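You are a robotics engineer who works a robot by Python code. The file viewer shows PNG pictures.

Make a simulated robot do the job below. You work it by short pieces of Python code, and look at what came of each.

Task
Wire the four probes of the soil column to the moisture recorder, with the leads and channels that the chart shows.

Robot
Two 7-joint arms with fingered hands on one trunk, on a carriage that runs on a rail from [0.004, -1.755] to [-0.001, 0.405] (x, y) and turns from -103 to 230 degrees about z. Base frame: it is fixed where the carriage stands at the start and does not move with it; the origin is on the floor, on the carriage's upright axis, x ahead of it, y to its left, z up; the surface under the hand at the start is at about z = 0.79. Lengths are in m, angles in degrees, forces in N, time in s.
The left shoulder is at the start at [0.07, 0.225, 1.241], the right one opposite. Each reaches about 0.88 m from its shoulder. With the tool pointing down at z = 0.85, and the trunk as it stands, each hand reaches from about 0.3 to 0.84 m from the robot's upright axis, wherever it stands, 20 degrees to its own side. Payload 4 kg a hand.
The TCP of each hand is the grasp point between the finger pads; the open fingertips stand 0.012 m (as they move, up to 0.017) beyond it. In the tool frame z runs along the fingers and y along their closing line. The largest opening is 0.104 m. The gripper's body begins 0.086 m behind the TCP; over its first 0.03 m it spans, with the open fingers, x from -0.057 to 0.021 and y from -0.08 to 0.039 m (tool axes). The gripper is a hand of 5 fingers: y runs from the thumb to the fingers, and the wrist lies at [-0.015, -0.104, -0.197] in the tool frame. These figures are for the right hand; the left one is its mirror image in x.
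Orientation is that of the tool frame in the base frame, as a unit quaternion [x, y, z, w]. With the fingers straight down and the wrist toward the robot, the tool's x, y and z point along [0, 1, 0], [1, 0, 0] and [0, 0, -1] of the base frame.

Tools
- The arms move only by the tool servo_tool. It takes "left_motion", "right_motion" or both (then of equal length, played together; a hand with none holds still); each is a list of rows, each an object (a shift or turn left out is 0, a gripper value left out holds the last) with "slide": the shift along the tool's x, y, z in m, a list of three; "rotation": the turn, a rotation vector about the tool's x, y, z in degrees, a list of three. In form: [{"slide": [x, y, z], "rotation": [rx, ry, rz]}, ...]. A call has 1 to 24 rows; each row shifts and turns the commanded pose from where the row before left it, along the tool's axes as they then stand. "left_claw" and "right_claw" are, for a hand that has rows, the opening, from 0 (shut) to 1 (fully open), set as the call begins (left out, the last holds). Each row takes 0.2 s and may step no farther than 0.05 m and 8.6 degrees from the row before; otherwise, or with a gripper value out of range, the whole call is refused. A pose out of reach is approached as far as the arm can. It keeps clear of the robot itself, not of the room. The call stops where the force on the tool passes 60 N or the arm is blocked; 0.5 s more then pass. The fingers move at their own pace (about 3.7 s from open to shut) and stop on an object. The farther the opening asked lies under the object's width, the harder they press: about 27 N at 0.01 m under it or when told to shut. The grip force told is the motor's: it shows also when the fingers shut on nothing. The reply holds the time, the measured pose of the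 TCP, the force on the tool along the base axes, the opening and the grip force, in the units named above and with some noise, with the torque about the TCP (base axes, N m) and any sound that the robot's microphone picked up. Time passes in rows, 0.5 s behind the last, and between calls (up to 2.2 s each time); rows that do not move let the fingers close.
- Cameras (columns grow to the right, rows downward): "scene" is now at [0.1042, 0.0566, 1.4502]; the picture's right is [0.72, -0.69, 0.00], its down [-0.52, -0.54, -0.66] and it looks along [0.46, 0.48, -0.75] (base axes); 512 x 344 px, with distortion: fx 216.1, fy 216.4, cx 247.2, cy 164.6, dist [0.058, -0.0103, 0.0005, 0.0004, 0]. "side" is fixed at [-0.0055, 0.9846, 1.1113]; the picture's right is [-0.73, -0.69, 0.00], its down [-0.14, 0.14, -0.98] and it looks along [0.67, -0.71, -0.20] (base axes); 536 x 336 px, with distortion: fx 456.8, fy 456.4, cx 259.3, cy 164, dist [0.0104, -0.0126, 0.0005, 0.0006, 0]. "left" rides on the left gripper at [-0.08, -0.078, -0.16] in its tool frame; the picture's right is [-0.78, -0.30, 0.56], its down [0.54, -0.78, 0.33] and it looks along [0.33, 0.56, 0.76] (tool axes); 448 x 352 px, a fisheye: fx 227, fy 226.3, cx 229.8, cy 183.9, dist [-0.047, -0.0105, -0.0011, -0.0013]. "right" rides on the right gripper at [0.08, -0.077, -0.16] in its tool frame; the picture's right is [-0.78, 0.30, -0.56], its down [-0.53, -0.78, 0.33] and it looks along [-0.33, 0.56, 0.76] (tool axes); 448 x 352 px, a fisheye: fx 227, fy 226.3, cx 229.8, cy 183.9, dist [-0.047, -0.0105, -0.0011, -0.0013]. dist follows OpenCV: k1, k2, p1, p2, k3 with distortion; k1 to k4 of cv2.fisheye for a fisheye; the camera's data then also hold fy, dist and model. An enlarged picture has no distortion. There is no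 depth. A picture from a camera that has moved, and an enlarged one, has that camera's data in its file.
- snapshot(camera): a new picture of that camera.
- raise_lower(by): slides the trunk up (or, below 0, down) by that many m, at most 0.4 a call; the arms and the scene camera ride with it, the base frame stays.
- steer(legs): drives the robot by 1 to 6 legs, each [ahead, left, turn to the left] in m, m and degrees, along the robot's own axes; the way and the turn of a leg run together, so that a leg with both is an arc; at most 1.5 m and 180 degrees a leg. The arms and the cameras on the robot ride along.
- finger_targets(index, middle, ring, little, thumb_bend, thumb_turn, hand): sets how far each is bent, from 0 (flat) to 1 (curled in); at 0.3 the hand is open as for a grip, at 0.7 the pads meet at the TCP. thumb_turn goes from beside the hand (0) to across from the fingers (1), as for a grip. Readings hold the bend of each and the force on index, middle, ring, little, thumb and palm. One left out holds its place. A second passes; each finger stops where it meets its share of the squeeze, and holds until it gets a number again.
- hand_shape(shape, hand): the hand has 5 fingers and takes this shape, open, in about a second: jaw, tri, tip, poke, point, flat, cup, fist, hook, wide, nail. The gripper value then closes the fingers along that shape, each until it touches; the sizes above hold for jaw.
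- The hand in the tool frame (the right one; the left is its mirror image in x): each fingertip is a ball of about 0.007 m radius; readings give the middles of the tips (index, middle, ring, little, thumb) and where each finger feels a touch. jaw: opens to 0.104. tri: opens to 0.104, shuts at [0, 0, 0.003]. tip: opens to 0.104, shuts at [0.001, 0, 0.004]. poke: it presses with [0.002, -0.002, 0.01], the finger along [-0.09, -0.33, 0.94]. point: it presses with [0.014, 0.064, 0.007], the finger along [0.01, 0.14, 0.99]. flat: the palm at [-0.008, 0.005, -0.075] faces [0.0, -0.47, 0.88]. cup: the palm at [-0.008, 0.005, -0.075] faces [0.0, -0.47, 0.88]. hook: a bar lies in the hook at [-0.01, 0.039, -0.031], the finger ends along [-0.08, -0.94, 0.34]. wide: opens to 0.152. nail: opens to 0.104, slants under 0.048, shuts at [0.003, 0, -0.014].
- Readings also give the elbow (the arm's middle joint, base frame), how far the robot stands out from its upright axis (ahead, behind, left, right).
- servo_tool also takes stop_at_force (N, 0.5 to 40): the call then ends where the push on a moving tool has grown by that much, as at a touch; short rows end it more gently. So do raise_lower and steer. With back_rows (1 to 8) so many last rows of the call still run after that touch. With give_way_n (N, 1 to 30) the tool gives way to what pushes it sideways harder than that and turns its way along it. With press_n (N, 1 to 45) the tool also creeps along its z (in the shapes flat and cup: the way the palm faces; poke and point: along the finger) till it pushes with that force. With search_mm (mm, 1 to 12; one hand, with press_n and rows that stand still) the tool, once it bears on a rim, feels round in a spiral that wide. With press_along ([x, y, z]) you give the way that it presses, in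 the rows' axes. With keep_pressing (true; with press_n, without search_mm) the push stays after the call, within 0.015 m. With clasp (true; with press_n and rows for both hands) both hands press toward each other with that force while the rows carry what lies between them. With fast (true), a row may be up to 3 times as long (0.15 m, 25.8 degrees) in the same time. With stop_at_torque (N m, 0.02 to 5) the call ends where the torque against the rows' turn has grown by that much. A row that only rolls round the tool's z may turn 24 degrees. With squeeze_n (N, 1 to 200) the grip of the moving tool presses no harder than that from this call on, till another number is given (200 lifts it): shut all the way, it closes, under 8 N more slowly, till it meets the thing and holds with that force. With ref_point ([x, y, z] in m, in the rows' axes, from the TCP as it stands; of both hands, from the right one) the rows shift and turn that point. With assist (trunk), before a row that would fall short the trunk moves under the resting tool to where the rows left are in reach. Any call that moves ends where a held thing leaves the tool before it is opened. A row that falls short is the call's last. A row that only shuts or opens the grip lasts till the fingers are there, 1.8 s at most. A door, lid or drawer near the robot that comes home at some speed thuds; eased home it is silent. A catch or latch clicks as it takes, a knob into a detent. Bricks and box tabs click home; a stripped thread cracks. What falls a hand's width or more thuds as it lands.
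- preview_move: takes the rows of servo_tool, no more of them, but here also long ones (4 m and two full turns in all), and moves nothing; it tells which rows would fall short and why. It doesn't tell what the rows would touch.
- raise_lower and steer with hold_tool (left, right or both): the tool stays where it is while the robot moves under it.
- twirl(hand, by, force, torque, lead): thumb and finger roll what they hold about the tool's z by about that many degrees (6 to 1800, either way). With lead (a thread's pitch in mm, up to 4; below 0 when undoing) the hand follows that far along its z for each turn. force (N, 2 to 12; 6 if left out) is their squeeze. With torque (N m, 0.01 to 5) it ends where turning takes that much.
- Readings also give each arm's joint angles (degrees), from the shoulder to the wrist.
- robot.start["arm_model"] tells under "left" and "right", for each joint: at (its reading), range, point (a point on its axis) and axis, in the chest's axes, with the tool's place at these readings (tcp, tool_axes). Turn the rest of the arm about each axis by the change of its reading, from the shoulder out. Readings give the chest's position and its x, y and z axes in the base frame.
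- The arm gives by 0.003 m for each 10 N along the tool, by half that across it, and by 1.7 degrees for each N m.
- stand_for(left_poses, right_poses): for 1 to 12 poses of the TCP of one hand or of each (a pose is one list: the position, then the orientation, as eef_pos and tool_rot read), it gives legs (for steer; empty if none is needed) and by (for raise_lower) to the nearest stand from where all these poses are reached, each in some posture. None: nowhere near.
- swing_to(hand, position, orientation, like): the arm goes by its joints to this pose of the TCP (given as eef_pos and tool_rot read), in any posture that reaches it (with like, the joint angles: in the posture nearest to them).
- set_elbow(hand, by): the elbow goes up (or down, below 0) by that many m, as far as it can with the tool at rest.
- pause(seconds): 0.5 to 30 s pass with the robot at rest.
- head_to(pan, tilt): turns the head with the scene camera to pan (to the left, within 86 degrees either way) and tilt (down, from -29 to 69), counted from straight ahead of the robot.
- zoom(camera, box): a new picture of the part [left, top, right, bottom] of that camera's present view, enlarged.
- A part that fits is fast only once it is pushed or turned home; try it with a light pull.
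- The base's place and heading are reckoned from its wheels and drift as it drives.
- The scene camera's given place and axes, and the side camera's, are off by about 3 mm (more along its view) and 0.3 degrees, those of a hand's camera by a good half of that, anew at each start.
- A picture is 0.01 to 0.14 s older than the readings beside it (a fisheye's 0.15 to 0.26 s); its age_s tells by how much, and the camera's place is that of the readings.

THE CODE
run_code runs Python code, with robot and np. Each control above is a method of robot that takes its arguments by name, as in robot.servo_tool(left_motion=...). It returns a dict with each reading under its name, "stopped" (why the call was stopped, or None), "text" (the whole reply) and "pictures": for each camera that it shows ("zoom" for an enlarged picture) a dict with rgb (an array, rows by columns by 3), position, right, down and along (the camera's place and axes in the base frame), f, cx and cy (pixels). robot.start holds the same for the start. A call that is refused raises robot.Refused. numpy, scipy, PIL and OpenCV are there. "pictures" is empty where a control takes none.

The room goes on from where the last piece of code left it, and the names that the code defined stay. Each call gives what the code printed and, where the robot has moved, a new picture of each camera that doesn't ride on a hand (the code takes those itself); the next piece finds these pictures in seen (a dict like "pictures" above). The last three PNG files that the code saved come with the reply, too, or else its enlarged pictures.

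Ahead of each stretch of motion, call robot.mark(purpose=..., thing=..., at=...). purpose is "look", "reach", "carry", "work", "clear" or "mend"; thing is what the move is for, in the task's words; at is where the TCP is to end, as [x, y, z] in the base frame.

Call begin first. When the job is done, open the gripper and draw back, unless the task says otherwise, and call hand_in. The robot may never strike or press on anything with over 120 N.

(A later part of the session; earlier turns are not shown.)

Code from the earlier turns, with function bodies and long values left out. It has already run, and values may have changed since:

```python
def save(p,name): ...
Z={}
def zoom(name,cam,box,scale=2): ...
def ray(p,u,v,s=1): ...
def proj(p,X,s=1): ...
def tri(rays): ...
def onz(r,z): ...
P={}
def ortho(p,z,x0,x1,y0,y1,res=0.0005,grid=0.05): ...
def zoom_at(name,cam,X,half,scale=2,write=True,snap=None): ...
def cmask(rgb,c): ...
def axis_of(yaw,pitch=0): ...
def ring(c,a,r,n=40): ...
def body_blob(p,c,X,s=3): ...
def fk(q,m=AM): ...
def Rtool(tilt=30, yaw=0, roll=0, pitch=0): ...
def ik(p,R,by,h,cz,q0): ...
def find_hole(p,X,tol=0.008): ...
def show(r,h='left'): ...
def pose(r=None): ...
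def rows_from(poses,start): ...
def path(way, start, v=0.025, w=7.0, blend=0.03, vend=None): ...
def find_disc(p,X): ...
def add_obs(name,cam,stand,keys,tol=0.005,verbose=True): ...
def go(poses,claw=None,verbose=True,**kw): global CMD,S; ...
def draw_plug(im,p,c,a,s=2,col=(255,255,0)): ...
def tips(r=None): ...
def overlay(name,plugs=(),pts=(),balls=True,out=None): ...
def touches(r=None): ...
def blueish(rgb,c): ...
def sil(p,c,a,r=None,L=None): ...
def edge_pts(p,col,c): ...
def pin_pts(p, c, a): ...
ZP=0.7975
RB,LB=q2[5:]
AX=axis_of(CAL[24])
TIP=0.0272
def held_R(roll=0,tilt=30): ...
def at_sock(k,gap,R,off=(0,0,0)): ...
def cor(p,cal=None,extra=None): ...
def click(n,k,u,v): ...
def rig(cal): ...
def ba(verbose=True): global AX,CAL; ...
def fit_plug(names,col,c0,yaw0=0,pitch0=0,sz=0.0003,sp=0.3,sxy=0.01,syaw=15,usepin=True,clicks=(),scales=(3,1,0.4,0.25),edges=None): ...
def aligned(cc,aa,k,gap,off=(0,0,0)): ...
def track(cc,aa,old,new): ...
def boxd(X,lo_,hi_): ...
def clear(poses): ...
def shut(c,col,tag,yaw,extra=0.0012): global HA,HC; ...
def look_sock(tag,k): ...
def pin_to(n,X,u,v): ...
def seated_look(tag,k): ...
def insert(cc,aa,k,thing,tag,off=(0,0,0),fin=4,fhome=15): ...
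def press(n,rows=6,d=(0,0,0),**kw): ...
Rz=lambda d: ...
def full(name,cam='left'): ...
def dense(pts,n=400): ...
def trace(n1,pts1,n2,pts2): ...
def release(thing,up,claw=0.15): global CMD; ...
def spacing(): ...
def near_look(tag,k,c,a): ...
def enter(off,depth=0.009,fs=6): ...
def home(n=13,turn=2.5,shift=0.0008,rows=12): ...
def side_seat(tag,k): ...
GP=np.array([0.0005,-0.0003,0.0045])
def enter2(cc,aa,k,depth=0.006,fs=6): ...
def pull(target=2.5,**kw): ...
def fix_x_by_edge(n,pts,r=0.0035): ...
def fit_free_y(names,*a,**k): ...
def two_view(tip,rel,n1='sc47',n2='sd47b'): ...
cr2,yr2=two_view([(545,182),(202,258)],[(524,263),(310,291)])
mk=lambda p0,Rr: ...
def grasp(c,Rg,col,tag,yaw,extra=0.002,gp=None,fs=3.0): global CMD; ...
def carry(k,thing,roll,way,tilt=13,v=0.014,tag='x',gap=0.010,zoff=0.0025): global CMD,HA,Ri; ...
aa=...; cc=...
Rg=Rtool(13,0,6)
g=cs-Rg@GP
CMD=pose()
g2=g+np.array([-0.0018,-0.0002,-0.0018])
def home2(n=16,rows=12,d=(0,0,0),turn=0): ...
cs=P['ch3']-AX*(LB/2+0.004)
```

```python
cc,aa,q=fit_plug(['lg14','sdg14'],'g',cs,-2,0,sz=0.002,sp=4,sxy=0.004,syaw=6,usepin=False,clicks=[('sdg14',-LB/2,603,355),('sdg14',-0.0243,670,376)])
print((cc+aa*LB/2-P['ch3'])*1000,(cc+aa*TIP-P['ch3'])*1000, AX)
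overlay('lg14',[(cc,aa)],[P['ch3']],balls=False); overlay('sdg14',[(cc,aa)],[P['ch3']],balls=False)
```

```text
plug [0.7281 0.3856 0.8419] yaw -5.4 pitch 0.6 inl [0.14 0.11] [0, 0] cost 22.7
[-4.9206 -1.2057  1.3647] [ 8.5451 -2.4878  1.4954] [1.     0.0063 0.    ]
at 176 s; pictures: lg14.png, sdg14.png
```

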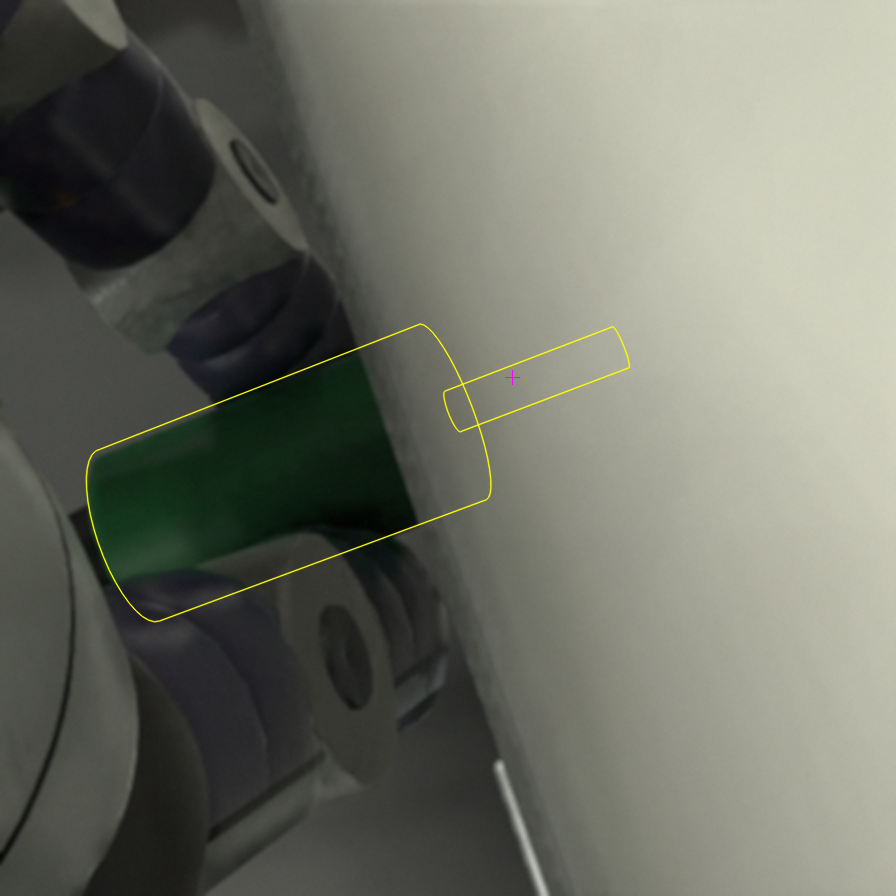

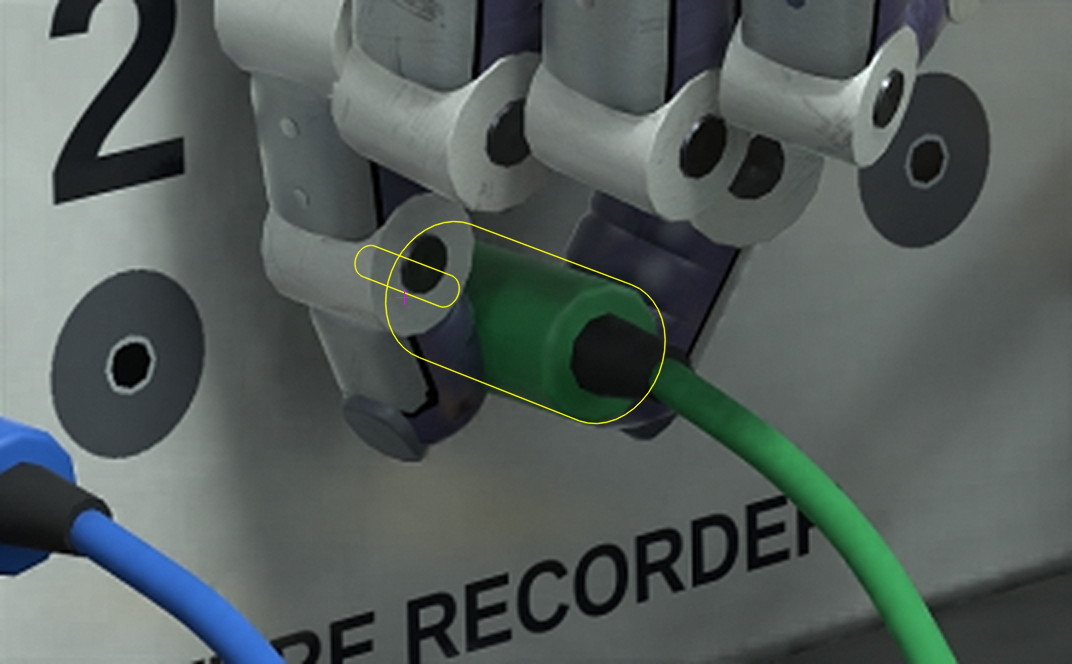

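```python
home2(17,11,(0,-0.0012,0),turn=4)
print(touches())
side_seat('g15','ch3')
```

```text
t 178.5 stopped None pos [0.7348, 0.384, 0.8386] F [-16.8, -1.0, 0.5] T [0.04, 0.03, 0.03] w 0.0081 gf 27.3 ff [23.7, 0.0, 0.0, 0.0, 24.7, 0.1]
 bend [0.68, 1.0, 1.0, 1.0, 0.66, 1.0] tips [[-0.0018, 0.0099, 0.0028], [0.008, -0.002, -0.0591], [0.0249, -0.0035, -0.0661], [0.0369, -0.0057, -0.0699], [0.0009, -0.0115, 0.0021]]
 q [33.9, 10.6, 10.9, 65.5, -42.9, -103.2, 105.5] elbow [0.3868, 0.3538, 0.977] chest [-0.0033, 0.2496, 1.2405]
  left_mean force [-14.13, -0.71, 0.03]
  left_touch [[-0.0009, 0.0063, 0.0022], None, None, None, [0.0007, -0.0053, 0.0009]]
  right_mean force [0.06, -0.37, 0.11]
  left joints allow a turn about the tool's z of [290.0, -80.0]
  heard snap
 err mm [ 6.2 -0.7 -2.2] deg [ 0.37  0.26 -0.02]
moved [ 6.2 -1.9 -2.2]
[array([0.7357, 0.3906, 0.8373]), array([0.7347, 0.3788, 0.837 ])]
at 179 s; pictures: scene, side, sdg15.png
```

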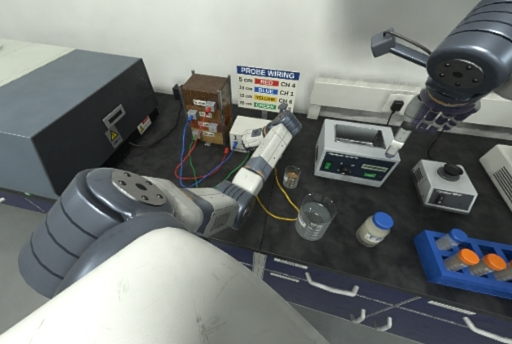

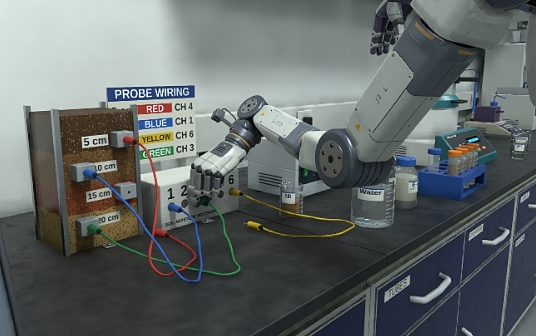

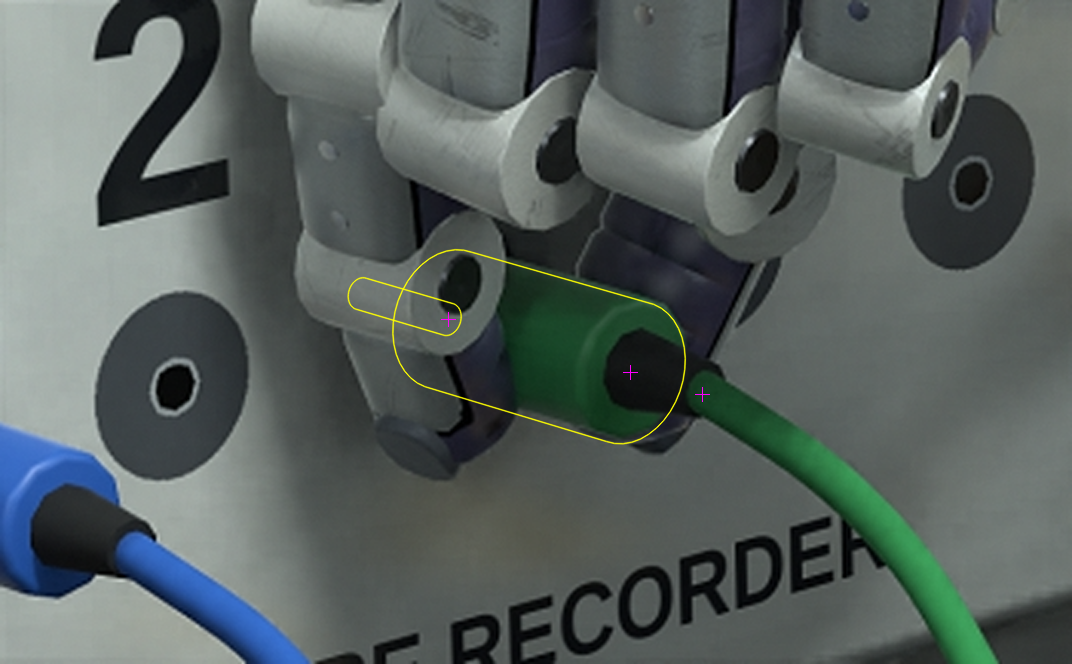

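```python
pull(4.2)
side_seat('g16','ch3')
```

```text
t 179.8 stopped None pos [0.73, 0.3834, 0.8381] F [2.1, -1.8, 0.5] T [-0.02, 0.02, -0.13] w 0.0081 gf 27.0 ff [22.5, 0.0, 0.0, 0.0, 24.4, 0.1]
 bend [0.69, 1.0, 1.0, 1.0, 0.66, 1.0] tips [[-0.0008, 0.0094, 0.0028], [0.008, -0.002, -0.0591], [0.0249, -0.0035, -0.0661], [0.0369, -0.0057, -0.0699], [-0.0023, -0.0115, 0.0018]]
 q [32.3, 10.2, 11.1, 68.4, -42.9, -103.5, 105.1] elbow [0.3766, 0.3545, 0.9681] chest [-0.0004, 0.2504, 1.2408]
  left_mean force [1.63, -1.68, 0.02]
  left_touch [[-0.0014, 0.0067, 0.0018], None, None, None, [-0.0028, -0.0067, 0.0012]]
  right_mean force [0.09, 0.35, -0.13]
  left joints allow a turn about the tool's z of [300.0, -80.0]
 err mm [ 7.2 -0.5 -0.5] deg [-0.38 -0.67 -0.54]
moved [-4.8 -0.6 -0.5]
at 180 s; pictures: scene, side, sdg16.png
```

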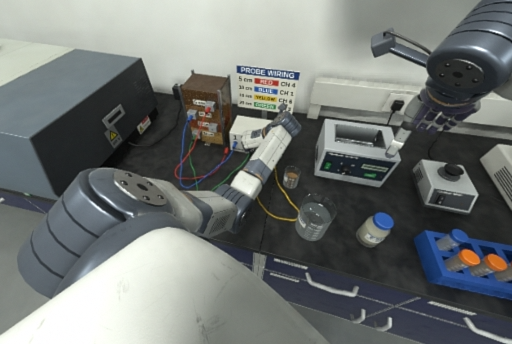

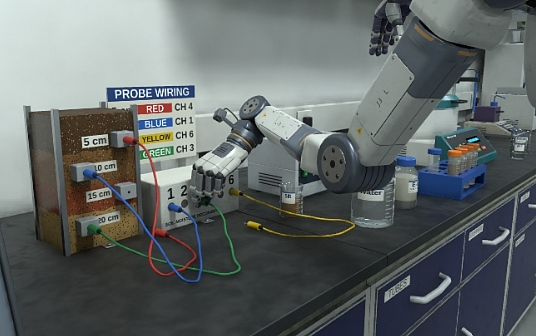

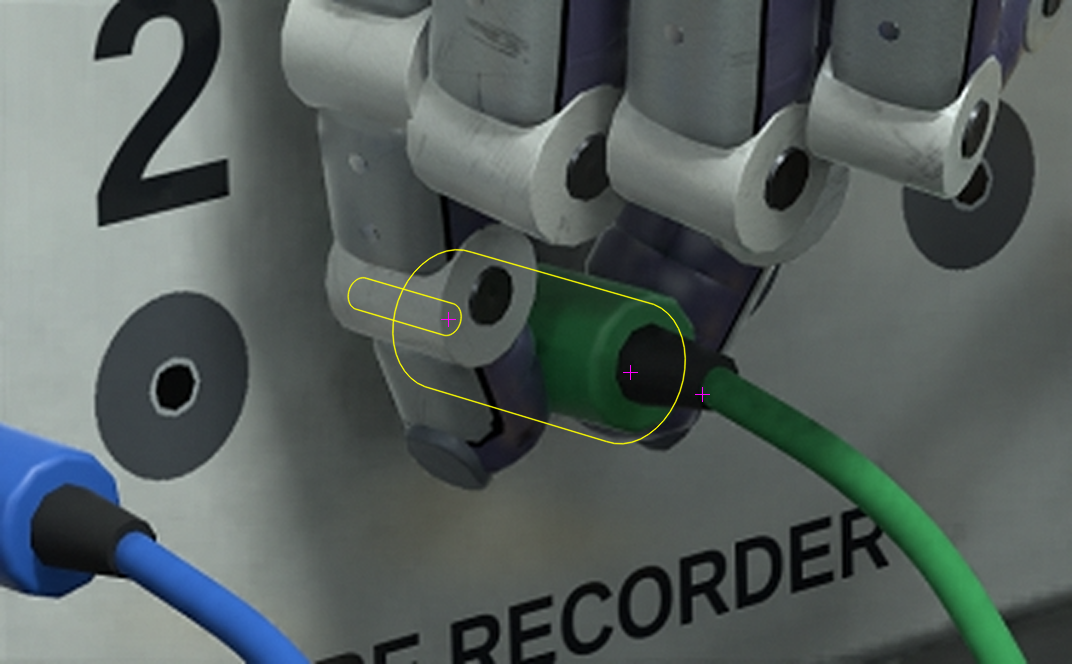

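```python
print(cr2)
zoom_at('sdr1','side',cr2,26); overlay('sdr1',[(cr2,axis_of(8))],[cr2-axis_of(8)*0.0243],balls=False)
zoom_at('scr1','scene',cr2+[-0.05,0,0],42); overlay('scr1',[(cr2,axis_of(8))],[],balls=False)
zoom('sdr1w','side',[70,120,290,300])['cam']='side'
```

```text
[0.7316 0.492  0.7972]
at 180 s; pictures: sdr1.png, scr1.png, sdr1w.png
```

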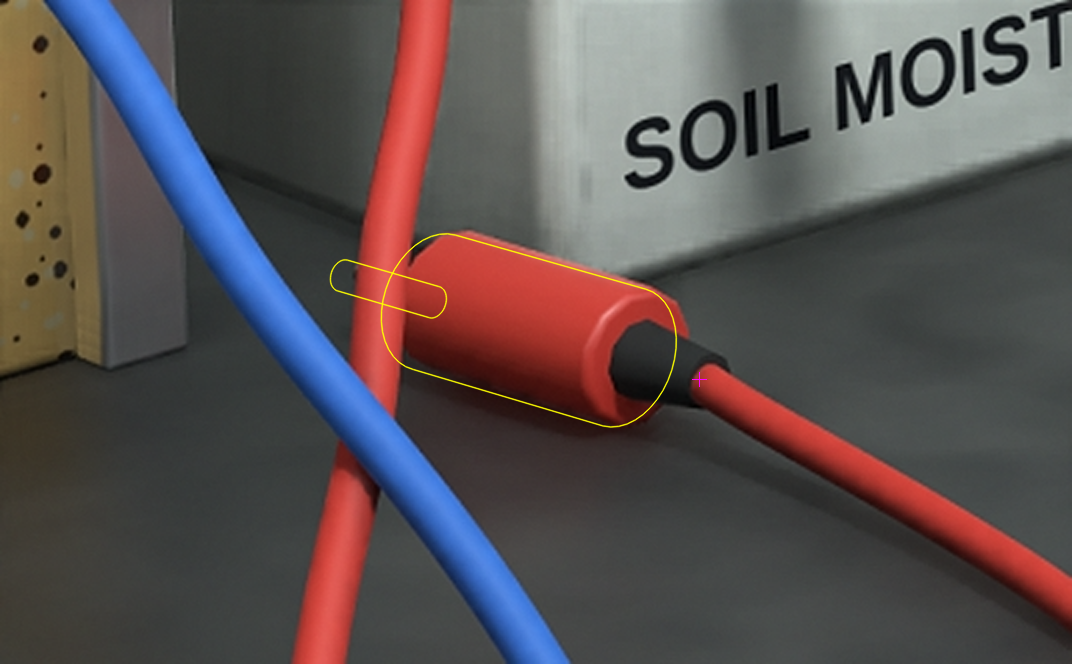

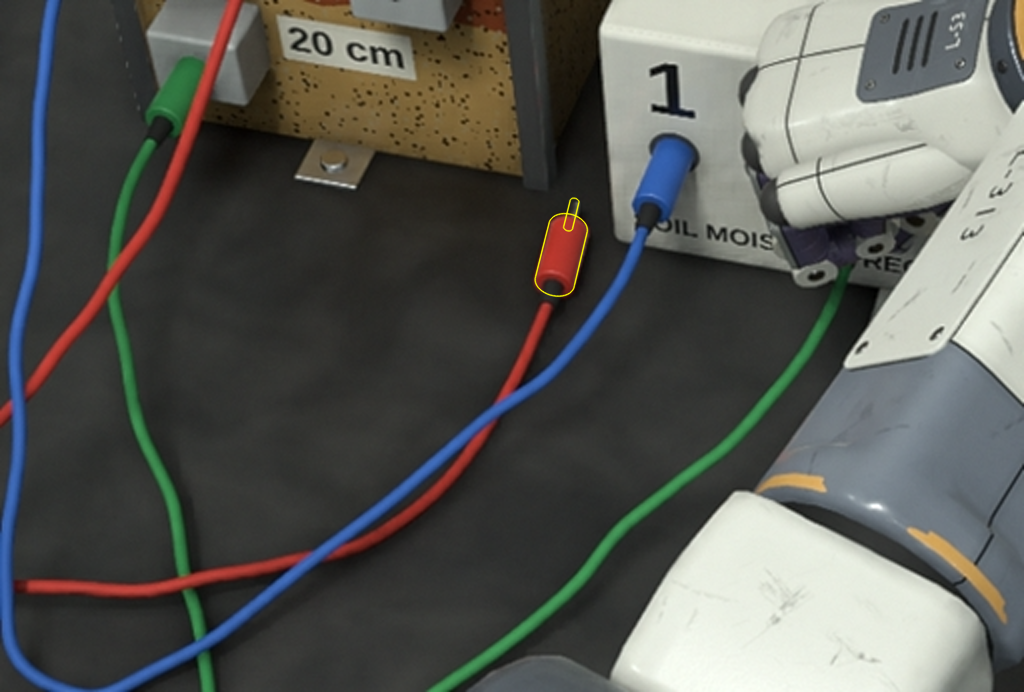

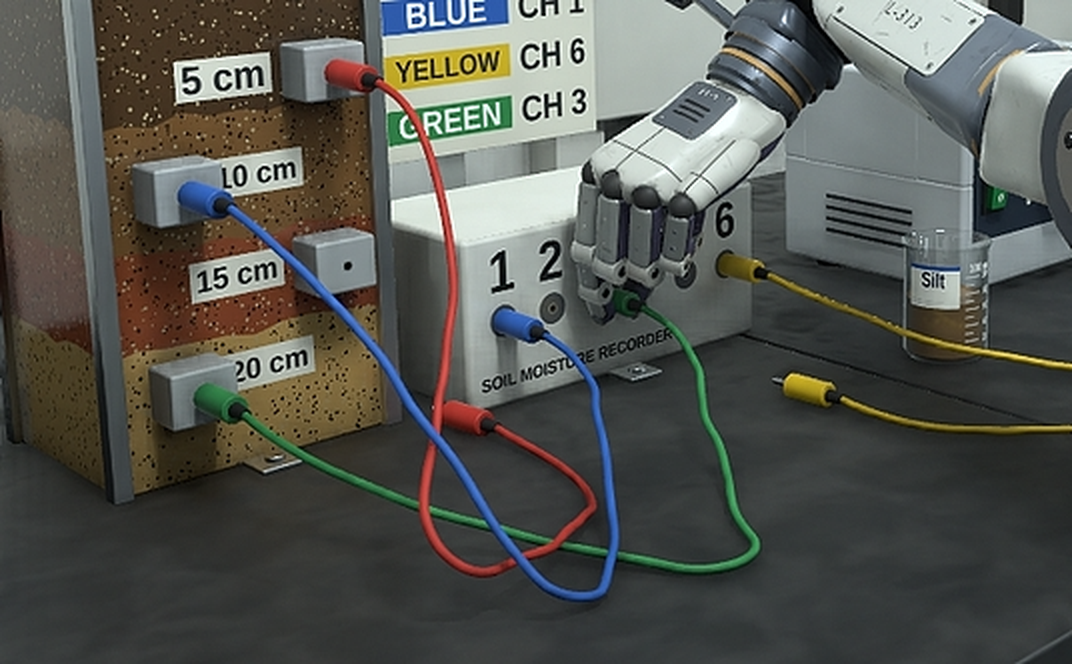

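```python
Rg=Rtool(17,-9,-2.5)
ar=axis_of(8); yv=axis_of(-9+90)
cg=np.r_[cr2[:2],ZP]-ar*0.005+yv*0.006
g=cg-Rg@GP; print(g)
pre=(g+[-0.002,0.001,0.022],Rg)
p0=pose()[0]
way=[(p0+[-0.004,0,0.022],CMD[1]),(p0+[-0.012,0.02,0.036],CMD[1]),(np.array([g[0]-0.008,g[1]-0.004,0.874]),Rg),pre]
ps=path(way,pose(),v=0.016,w=5,blend=0.02)
m=clear(ps+[(g,Rg)])
t=robot.preview_move(left_motion=rows_from(ps[::-1][::2][::-1]+[(g,Rg)],pose()))['text']; print(t[:100])
assert m>0.004 and t.startswith('every')
release('green plug in channel 3',np.array([-0.004,0,0.022]),0.18)
robot.mark(purpose='reach',thing='free plug of the red lead',at=g.tolist())
ps=path(way,CMD,v=0.016,w=5,blend=0.02)
go(ps,claw=0.27,squeeze_n=12)
side_seat('g17','ch3')
zoom_at('lr2','left',cr2+[0,-0.005,0.012],75); overlay('lr2',[(cr2,ar),(P['ch1']-AX*LB/2,AX)])
zoom_at('sdr2','side',cr2+[0,-0.01,0.04],50); overlay('sdr2',[(cr2,ar)])
```

```text
[0.7268 0.4978 0.8019]
[(('knuck', 'p15'), 0.012), (('knuck', 'rec'), 0.023), (('knuck', 'col'), 0.03), (('knuck', 'p5'), 0.031)]
every row is in reach
left fingertips at the last pose, as now bent (base frame): [[0.727, 0.508, 0.
t 181.5 stopped None pos [0.729, 0.3854, 0.8406] F [1.3, -0.3, -0.1] T [-0.02, 0.03, -0.01] w 0.0213 gf 0.1 ff [0.0, 0.1, 0.1, 0.1, 0.0, 0.1]
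 bend [0.63, 0.95, 0.96, 0.97, 0.61, 1.0] tips [[-0.0011, 0.0163, 0.0044], [0.0095, -0.0032, -0.0502], [0.0249, -0.0059, -0.0567], [0.0369, -0.0078, -0.0627], [-0.0013, -0.0163, 0.002]]
 q [32.3, 10.2, 11.2, 68.6, -43.0, -103.8, 105.1] elbow [0.3766, 0.3545, 0.9681] chest [0.0001, 0.2506, 1.241]
  left joints allow a turn about the tool's z of [300.0, -80.0]
 err mm [5.1 1.5 2. ] deg [-0.32 -0.69 -0.07]
t 184.5 stopped None pos [0.7264, 0.497, 0.8221] F [-0.5, 0.9, 0.4] T [-0.01, 0.01, 0.01] w 0.0299 gf 0.0 ff [0.0, 0.0, 0.1, 0.1, 0.0, 0.0]
 bend [0.59, 0.93, 0.95, 0.96, 0.58, 1.0] tips [[0.0002, 0.021, 0.0044], [0.0096, -0.0028, -0.048], [0.0252, -0.0066, -0.0551], [0.037, -0.0081, -0.0612], [-0.0001, -0.0222, 0.0014]]
 q [16.3, 17.8, 24.7, 84.6, -24.9, -88.8, 87.7] elbow [0.3282, 0.4445, 0.9395] chest [0.0002, 0.2506, 1.2409]
  left joints allow a turn about the tool's z of [110.0, -120.0]
 err mm [ 1.6 -1.8 -1.8] deg [ 0.31  0.38 -0.28]
at 185 s; pictures: scene, side, sdg17.png, lr2.png, sdr2.png
```

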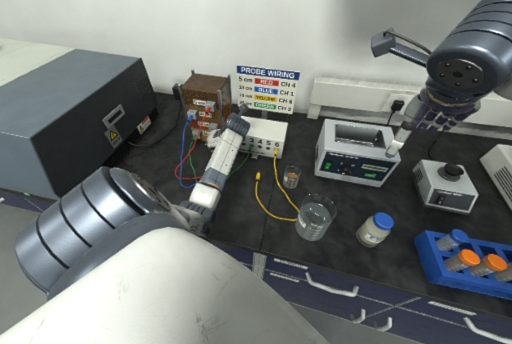

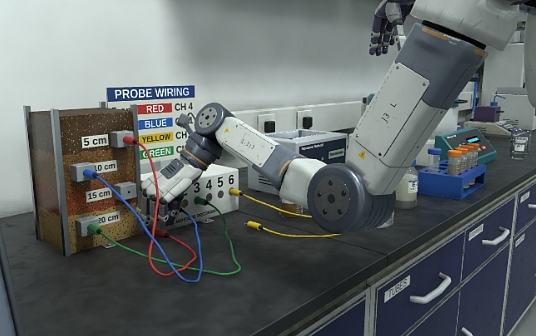

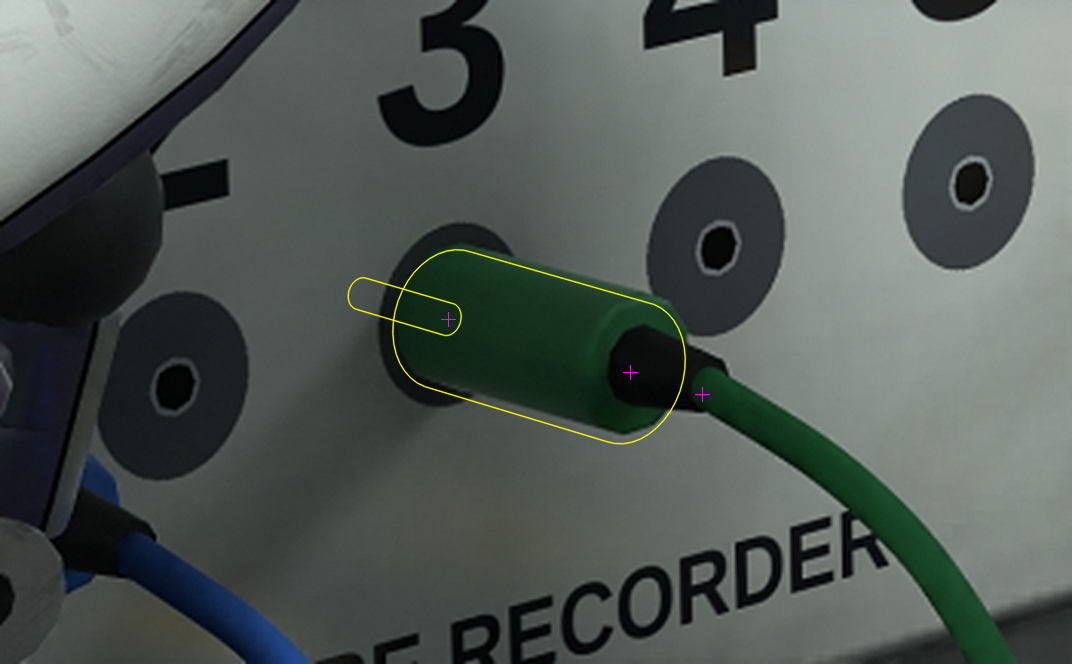

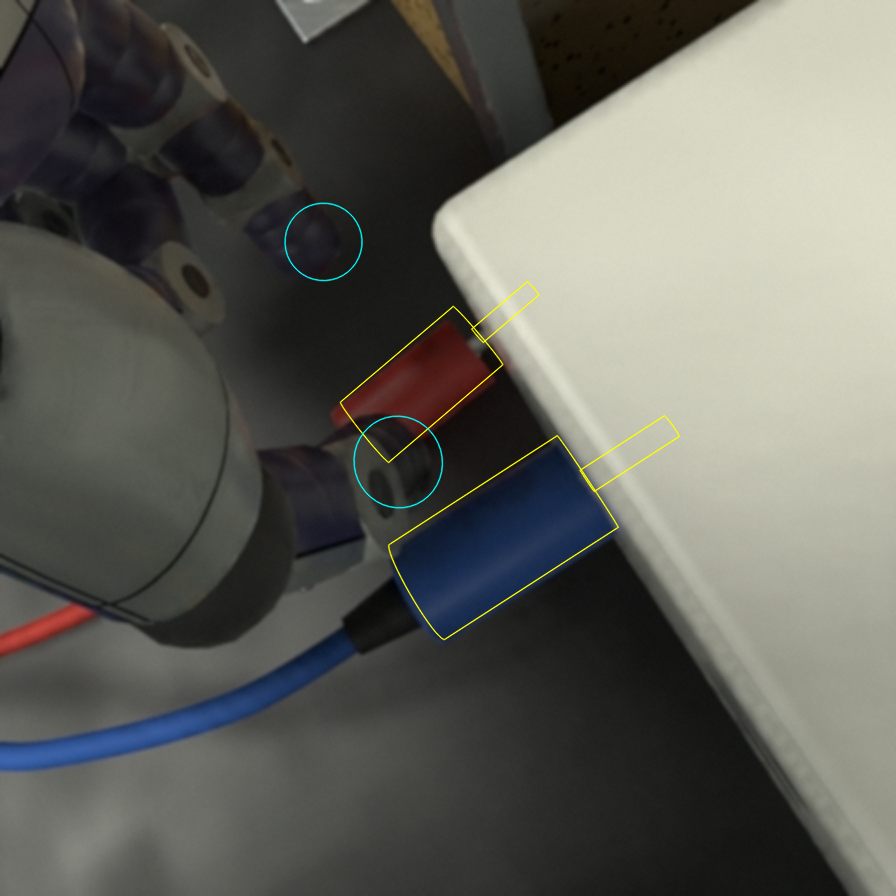

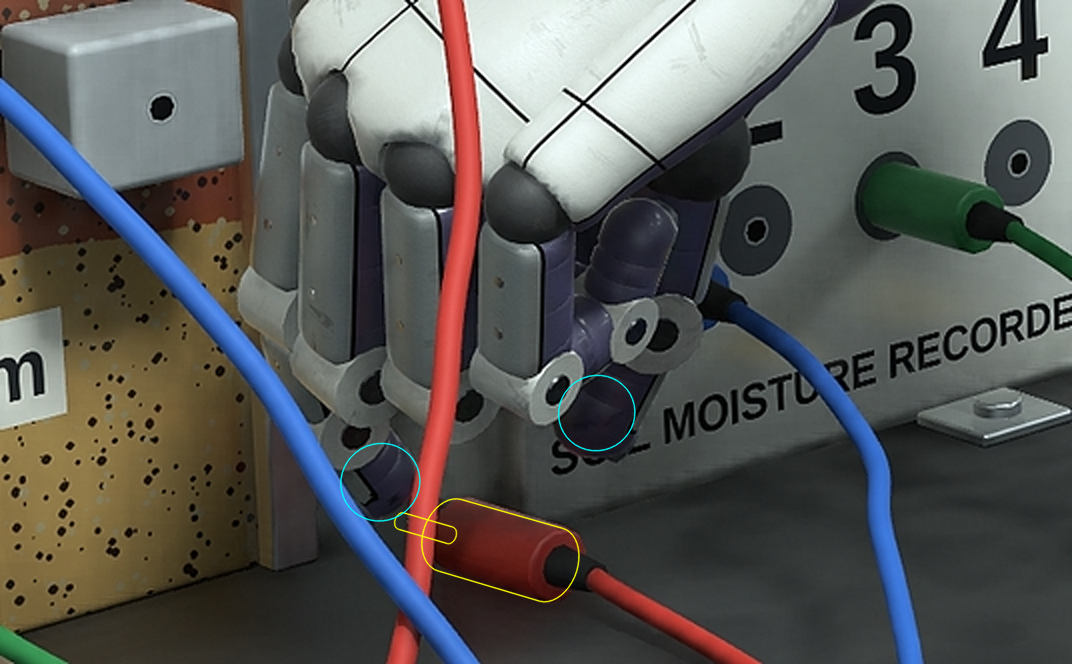

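```python
zoom_at('lr3','left',cr2,36)
c,a,q=fit_plug('lr3','r',np.r_[cr2[:2]-[0.002,0],ZP],8); overlay('lr3',[(c,a)])
p_,R_=pose()
def ball(u1,r1,u2,r2):
    X,e=tri([ray(cor(Z['lr2']),*u1,2),ray(cor(Z['sdr2']),*u2,2)])[:2]
    out=[]
    for n,r in (('lr2',r1),('sdr2',r2)):
        p=cor(Z[n]); out.append(r/2/p['f']*((X-p['position'])@p['along']))
    print(X,e,out,'tool',R_.T@(X-p_)); return R_.T@(X-p_),np.mean(out)
B1=ball((200,550),95,(688,140),62)
B2=ball((365,500),48,(645,330),38)
def blue_d(X):
    d=X-P['ch1']; s=-(d@AX); r=np.linalg.norm(d+AX*s)
    def cyl(s0,s1,R): return np.hypot(max(0,s0-s,s-s1),max(0,r-R))
    return cyl(0,LB,RB),cyl(LB,0.038,0.0035),cyl(0.038,0.055,0.002)
for tl,yw,rl,off,bk in [(17,-9,-2.5,0.006,0.005),(17,-9,-4,0.006,0.005),(19,-12,-4,0.006,0.005),(17,-15,-4,0.006,0.005),(20,-15,-4,0.006,0.006)]:
    Rg_=Rtool(tl,yw,rl); g_=c-a*bk+axis_of(yw+90)*off-Rg_@GP
    print(tl,yw,rl,[np.round((np.array(blue_d(g_+Rg_@(B1[0]*(1-t)+B2[0]*t)))-(B1[1] if t==0 else 0.0115))*1000,1) for t in (0,0.3,0.6)])
```

```text
plug [0.729  0.4905 0.7975] yaw 6.3 pitch 0.0 inl [0.6] [2] cost 7.1
[0.7051 0.4638 0.8755] [array([-0.0007, -0.0009, -0.0001]), array([0.0007, 0.0009, 0.0001])] [np.float64(0.0108590923886625), np.float64(0.011399168155666333)] tool [ 0.0002 -0.0383 -0.0543]
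[0.7178 0.4678 0.8373] [array([0.0003, 0.0004, 0.0001]), array([-0.0003, -0.0004, -0.0001])] [np.float64(0.006916650805842285), np.float64(0.007089805170681489)] tool [-0.0004 -0.0308 -0.0145]
17 -9 -2.5 [array([8.4, 4.4, 4.9]), array([ 1.7, -3. , -1.6]), array([ 0. , -0.1,  1.6])]
17 -9 -4 [array([9.2, 5.8, 6.5]), array([ 2.1, -1.6, -0.2]), array([0.2, 0.3, 2. ])]
19 -12 -4 [array([12. ,  7.5,  7. ]), array([5. , 0.1, 0.8]), array([2.6, 1.3, 2.8])]
17 -15 -4 [array([12.1,  8.1,  8. ]), array([5.1, 0.8, 1.7]), array([2.8, 1.7, 3.2])]
20 -15 -4 [array([15. ,  9.7,  7.7]), array([8.1, 2.3, 1.9]), array([5.2, 2.4, 3.7])]
at 185 s; pictures: lr3.png
```

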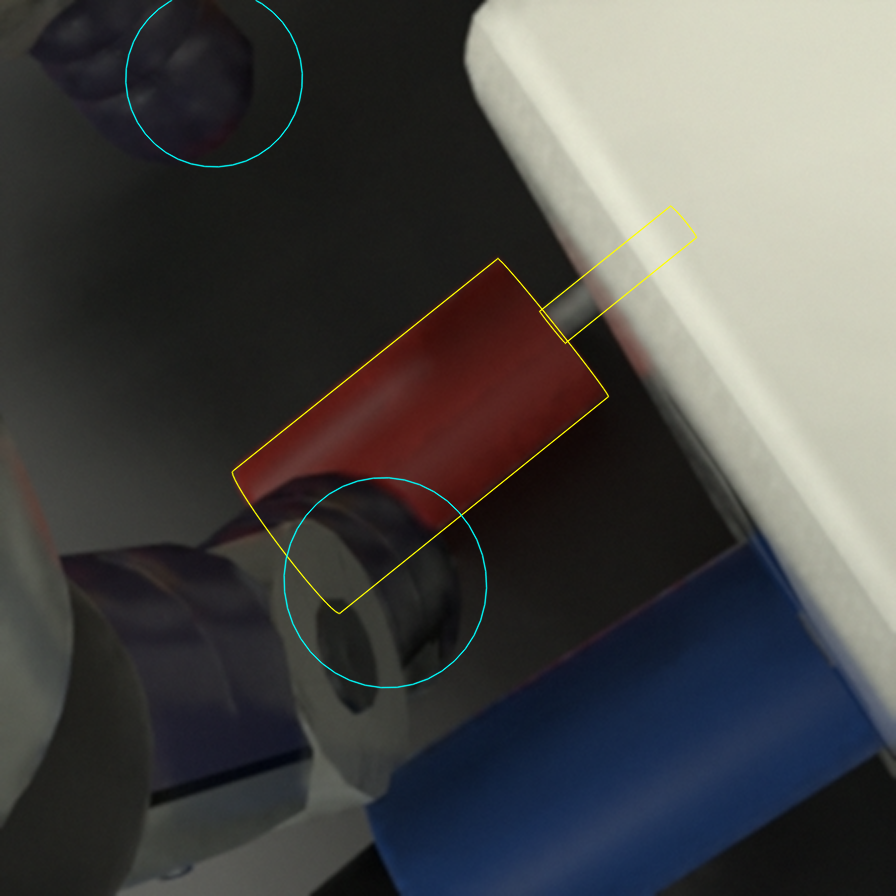

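```python
Rg=Rtool(17.5,-13,-2); cg=c-a*0.0045+axis_of(-13+90)*0.005
g_=cg-Rg@GP
print([np.round((np.array(blue_d(g_+Rg@(B1[0]*(1-t)+B2[0]*t)))-(B1[1] if t==0 else 0.009))*1000,1) for t in (0,0.3,0.6)])
good=grasp(cg,Rg,'r','r4',-6,extra=0.0025,fs=3)
print(good)
zoom_at('sdr4','side',cr2+[0,-0.01,0.025],40); overlay('sdr4',[])
```

```text
[array([10.1,  5. ,  4.6]), array([6. , 0. , 0.8]), array([3.9, 2.5, 4. ])]
t 187.4 stopped stopped in row 11 (left hand): the force on the tool changed by as much as was asked; the commanded pose now lies on the row's line, as far along as the tool got pos [0.7246, 0.4968, 0.8032] F [0.8, -0.5, 2.1] T [0.05, 0.0, 0.0] w 0.0253 gf 0.0 ff [1.5, 0.0, 0.0, 0.1, 0.0, 0.1]
 bend [0.59, 0.93, 0.95, 0.96, 0.6, 1.0] tips [[0.0002, 0.021, 0.0044], [0.0089, -0.0039, -0.0468], [0.0252, -0.0066, -0.0551], [0.037, -0.0081, -0.0612], [0.0003, -0.0221, 0.0036]]
 q [13.7, 17.3, 25.0, 84.2, -23.4, -83.6, 87.1] elbow [0.3157, 0.4443, 0.9321] chest [-0.0003, 0.2503, 1.2409]
  left_touch [[0.0055, 0.022, 0.0115], None, None, None, None]
  left joints allow a turn about the tool's z of [100.0, -120.0]
  stopped in row 11 (left hand) the force on the tool changed by as much as was asked; the commanded pose now lies on the row's line, as far along as the tool got
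 err mm [-0.3  1.3  5.4] deg [-0.02 -0.2   0.26]
touch z 0.0012270067574066124 spacing 0.0431
t 188.8 stopped None pos [0.7244, 0.4978, 0.8019] F [-0.3, 0.9, 4.9] T [0.04, 0.02, 0.04] w 0.0101 gf 12.2 ff [14.1, 0.0, 0.0, 0.0, 10.5, 0.0]
 bend [0.67, 0.96, 0.98, 0.99, 0.66, 1.0] tips [[-0.0011, 0.0115, 0.0042], [0.0077, -0.0035, -0.0518], [0.0251, -0.0065, -0.0599], [0.0358, -0.0077, -0.0657], [0.0001, -0.0131, 0.0027]]
 q [13.7, 17.3, 24.9, 83.9, -23.6, -83.2, 87.3] elbow [0.3157, 0.4443, 0.9321] chest [-0.0016, 0.2508, 1.2424]
  left_mean force [0.29, 2.25, 5.5]
  left_touch [[-0.0003, 0.0086, 0.0059], None, None, None, [0.0009, -0.0068, 0.0042]]
  right_mean force [-0.07, -0.05, -0.07]
  left joints allow a turn about the tool's z of [100.0, -120.0]
 err mm [-0.2  1.   1.2] deg [ 0.08 -0.12  0.13]
[array([0.7283, 0.5056, 0.7961]), array([0.7233, 0.4909, 0.7978])]
plug [0.7301 0.4953 0.7978] yaw -5.5 pitch 0.0 inl [0.48] [3] cost 20.9
[-0.0045 -0.001   0.0058] [-0.946   0.1243  0.2995]
True
at 189 s; pictures: scene, side, lr4.png, sdr4.png
```

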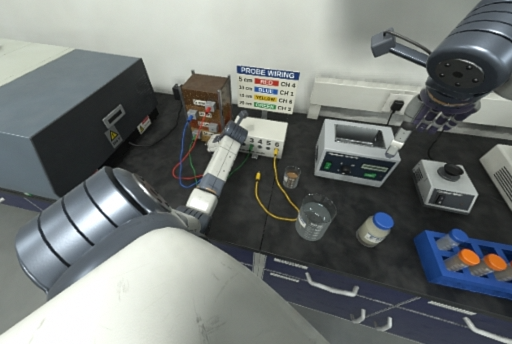

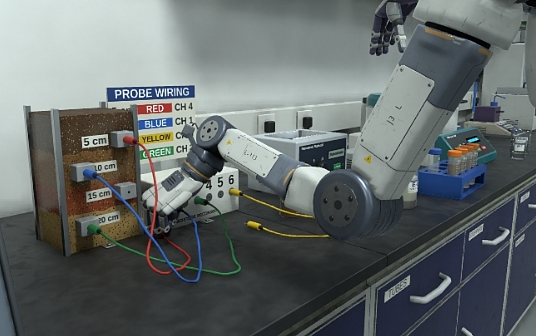

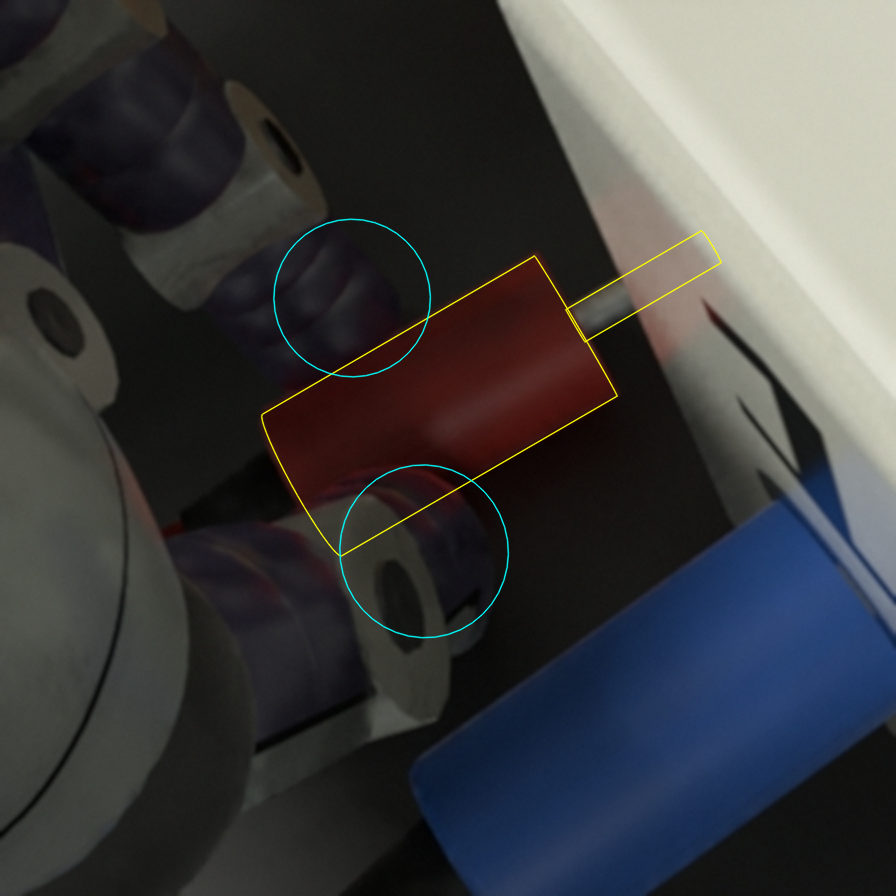

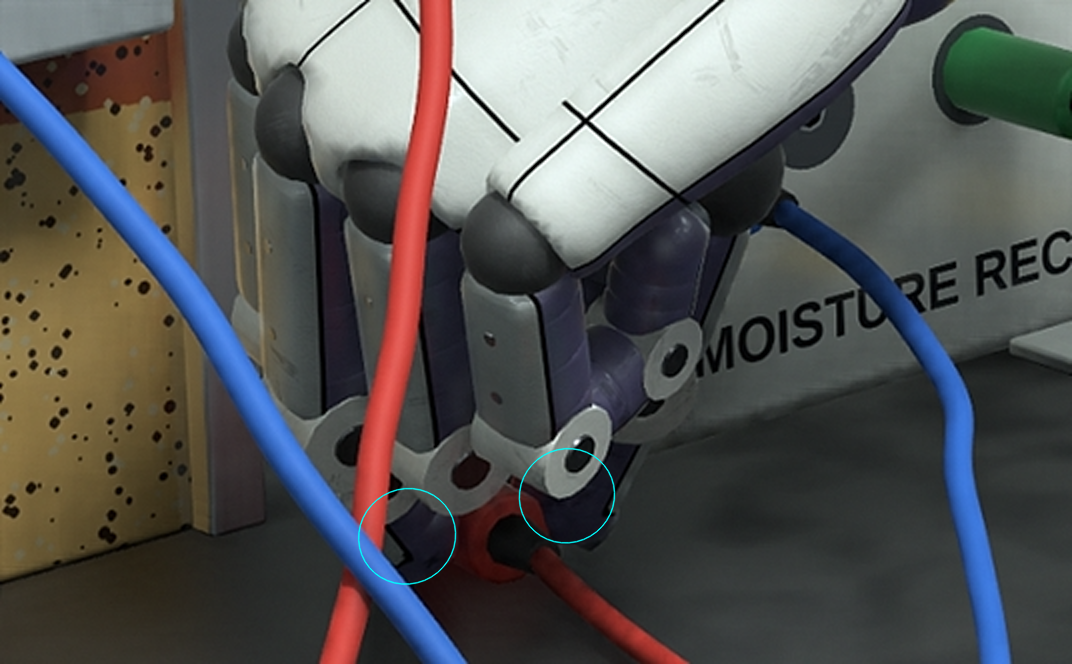

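```python
def way(p0,Rr,e):
    R1=Rtool(17.5,-8,2)
    return [(p0+[-0.012,0.002,0.035],Rr),(np.array([0.699,p0[1]-0.004,0.892]),R1),(np.array([0.698,e[0][1]-0.002,0.892]),e[1]),(e[0]+[-0.002,0,0.008],e[1])]
c,a=carry('ch4','free plug of the red lead to channel 4',14,way,tilt=17.5,tag='r5')
print(touches())
```

```text
[(('knuck', 'p15'), 0.013), (('knuck', 'rec'), 0.025), (('knuck', 'col'), 0.032), (('cuff', 'rec'), 0.041)]
every row is in reach
left fingertips at the last pose, as n
t 194.0 stopped None pos [0.701, 0.3499, 0.8462] F [-0.6, 0.2, 0.0] T [0.01, 0.0, 0.01] w 0.0094 gf 5.0 ff [4.5, 0.1, 0.1, 0.0, 4.7, 0.0]
 bend [0.66, 1.0, 1.0, 1.0, 0.66, 1.0] tips [[-0.0011, 0.0115, 0.0042], [0.0079, -0.0013, -0.0578], [0.0244, -0.0049, -0.0652], [0.0373, -0.0061, -0.0694], [-0.0009, -0.0122, 0.003]]
 q [26.3, 6.6, 3.6, 76.3, -50.6, -104.0, 104.9] elbow [0.3437, 0.3501, 0.9463] chest [-0.0006, 0.2502, 1.2407]
  left_touch [[-0.0004, 0.0063, 0.0056], None, None, None, [0.0002, -0.0072, 0.0041]]
  left joints allow a turn about the tool's z of [320.0, -90.0]
 err mm [-2.7 -1.5  1.2] deg [-0.08  0.02 -0.25]
[array([0.7033, 0.3572, 0.8426]), array([0.7018, 0.3438, 0.8406])]
at 194 s; pictures: scene, side, lr5.png, sdr5.png
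```

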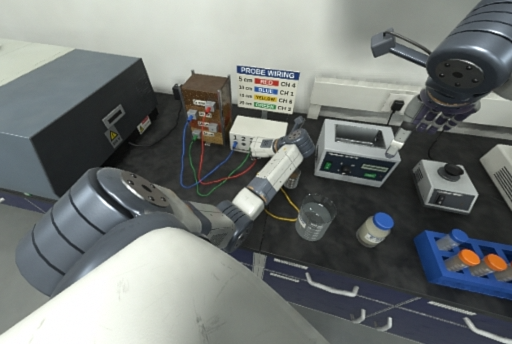

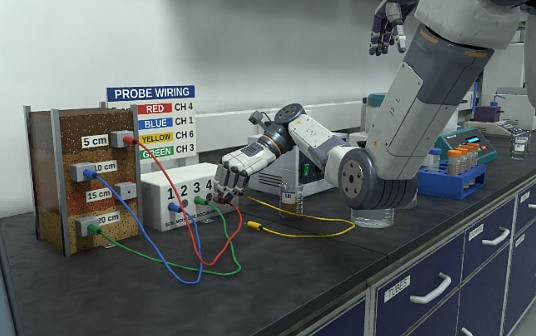

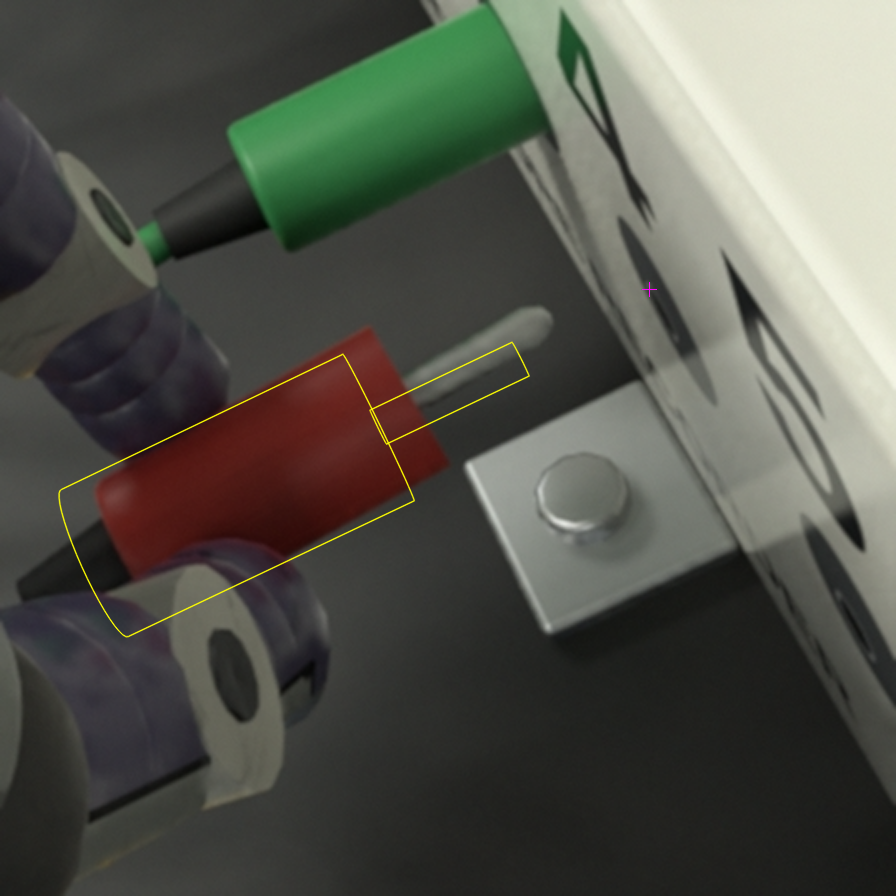

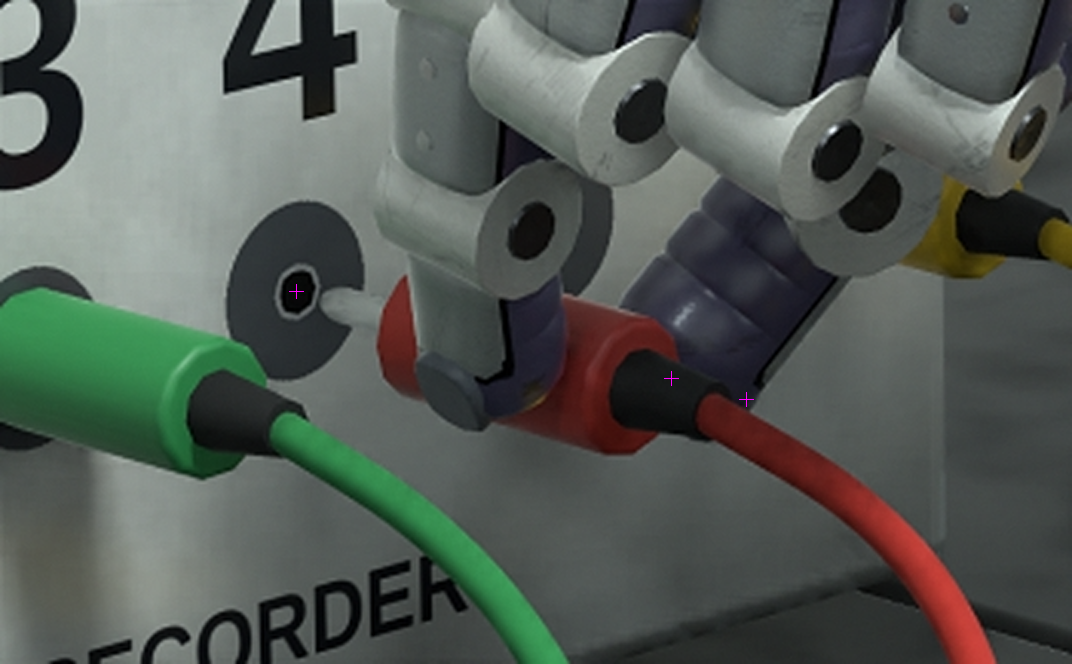

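```python
pin_to('lr5',P['ch4'],668,313); pin_to('sdr5',P['ch4'],297,292)
cc,aa,q=fit_plug(['lr5','sdr5'],'r',c+[0.002,0.001,-0.001],0,1,sz=0.003,sp=5,sxy=0.004,syaw=6,usepin=True,clicks=[('sdr5',-LB/2,633,387),('sdr5',-0.0243,711,411),('sdr5',TIP,326,301),('lr5',TIP,551,318)])
print((cc+aa*TIP-P['ch4'])*1000); p_,R_=pose(); print(R_.T@(cc-p_),R_.T@aa)
overlay('lr5',[(cc,aa)],[P['ch4']]); overlay('sdr5',[(cc,aa)],[P['ch4']])
```

```text
lr5 shift [19.4346 24.3289]
sdr5 shift [0.5575 0.9254]
plug [0.7099 0.3536 0.8416] yaw 4.4 pitch 2.0 inl [0.67 0.15] [8, 0] cost 27.1
[-9.893   4.1892  1.8503]
[-0.0068  0.0028  0.0078] [-0.9514  0.1178  0.2844]
at 194 s; pictures: lr5.png, sdr5.png
```

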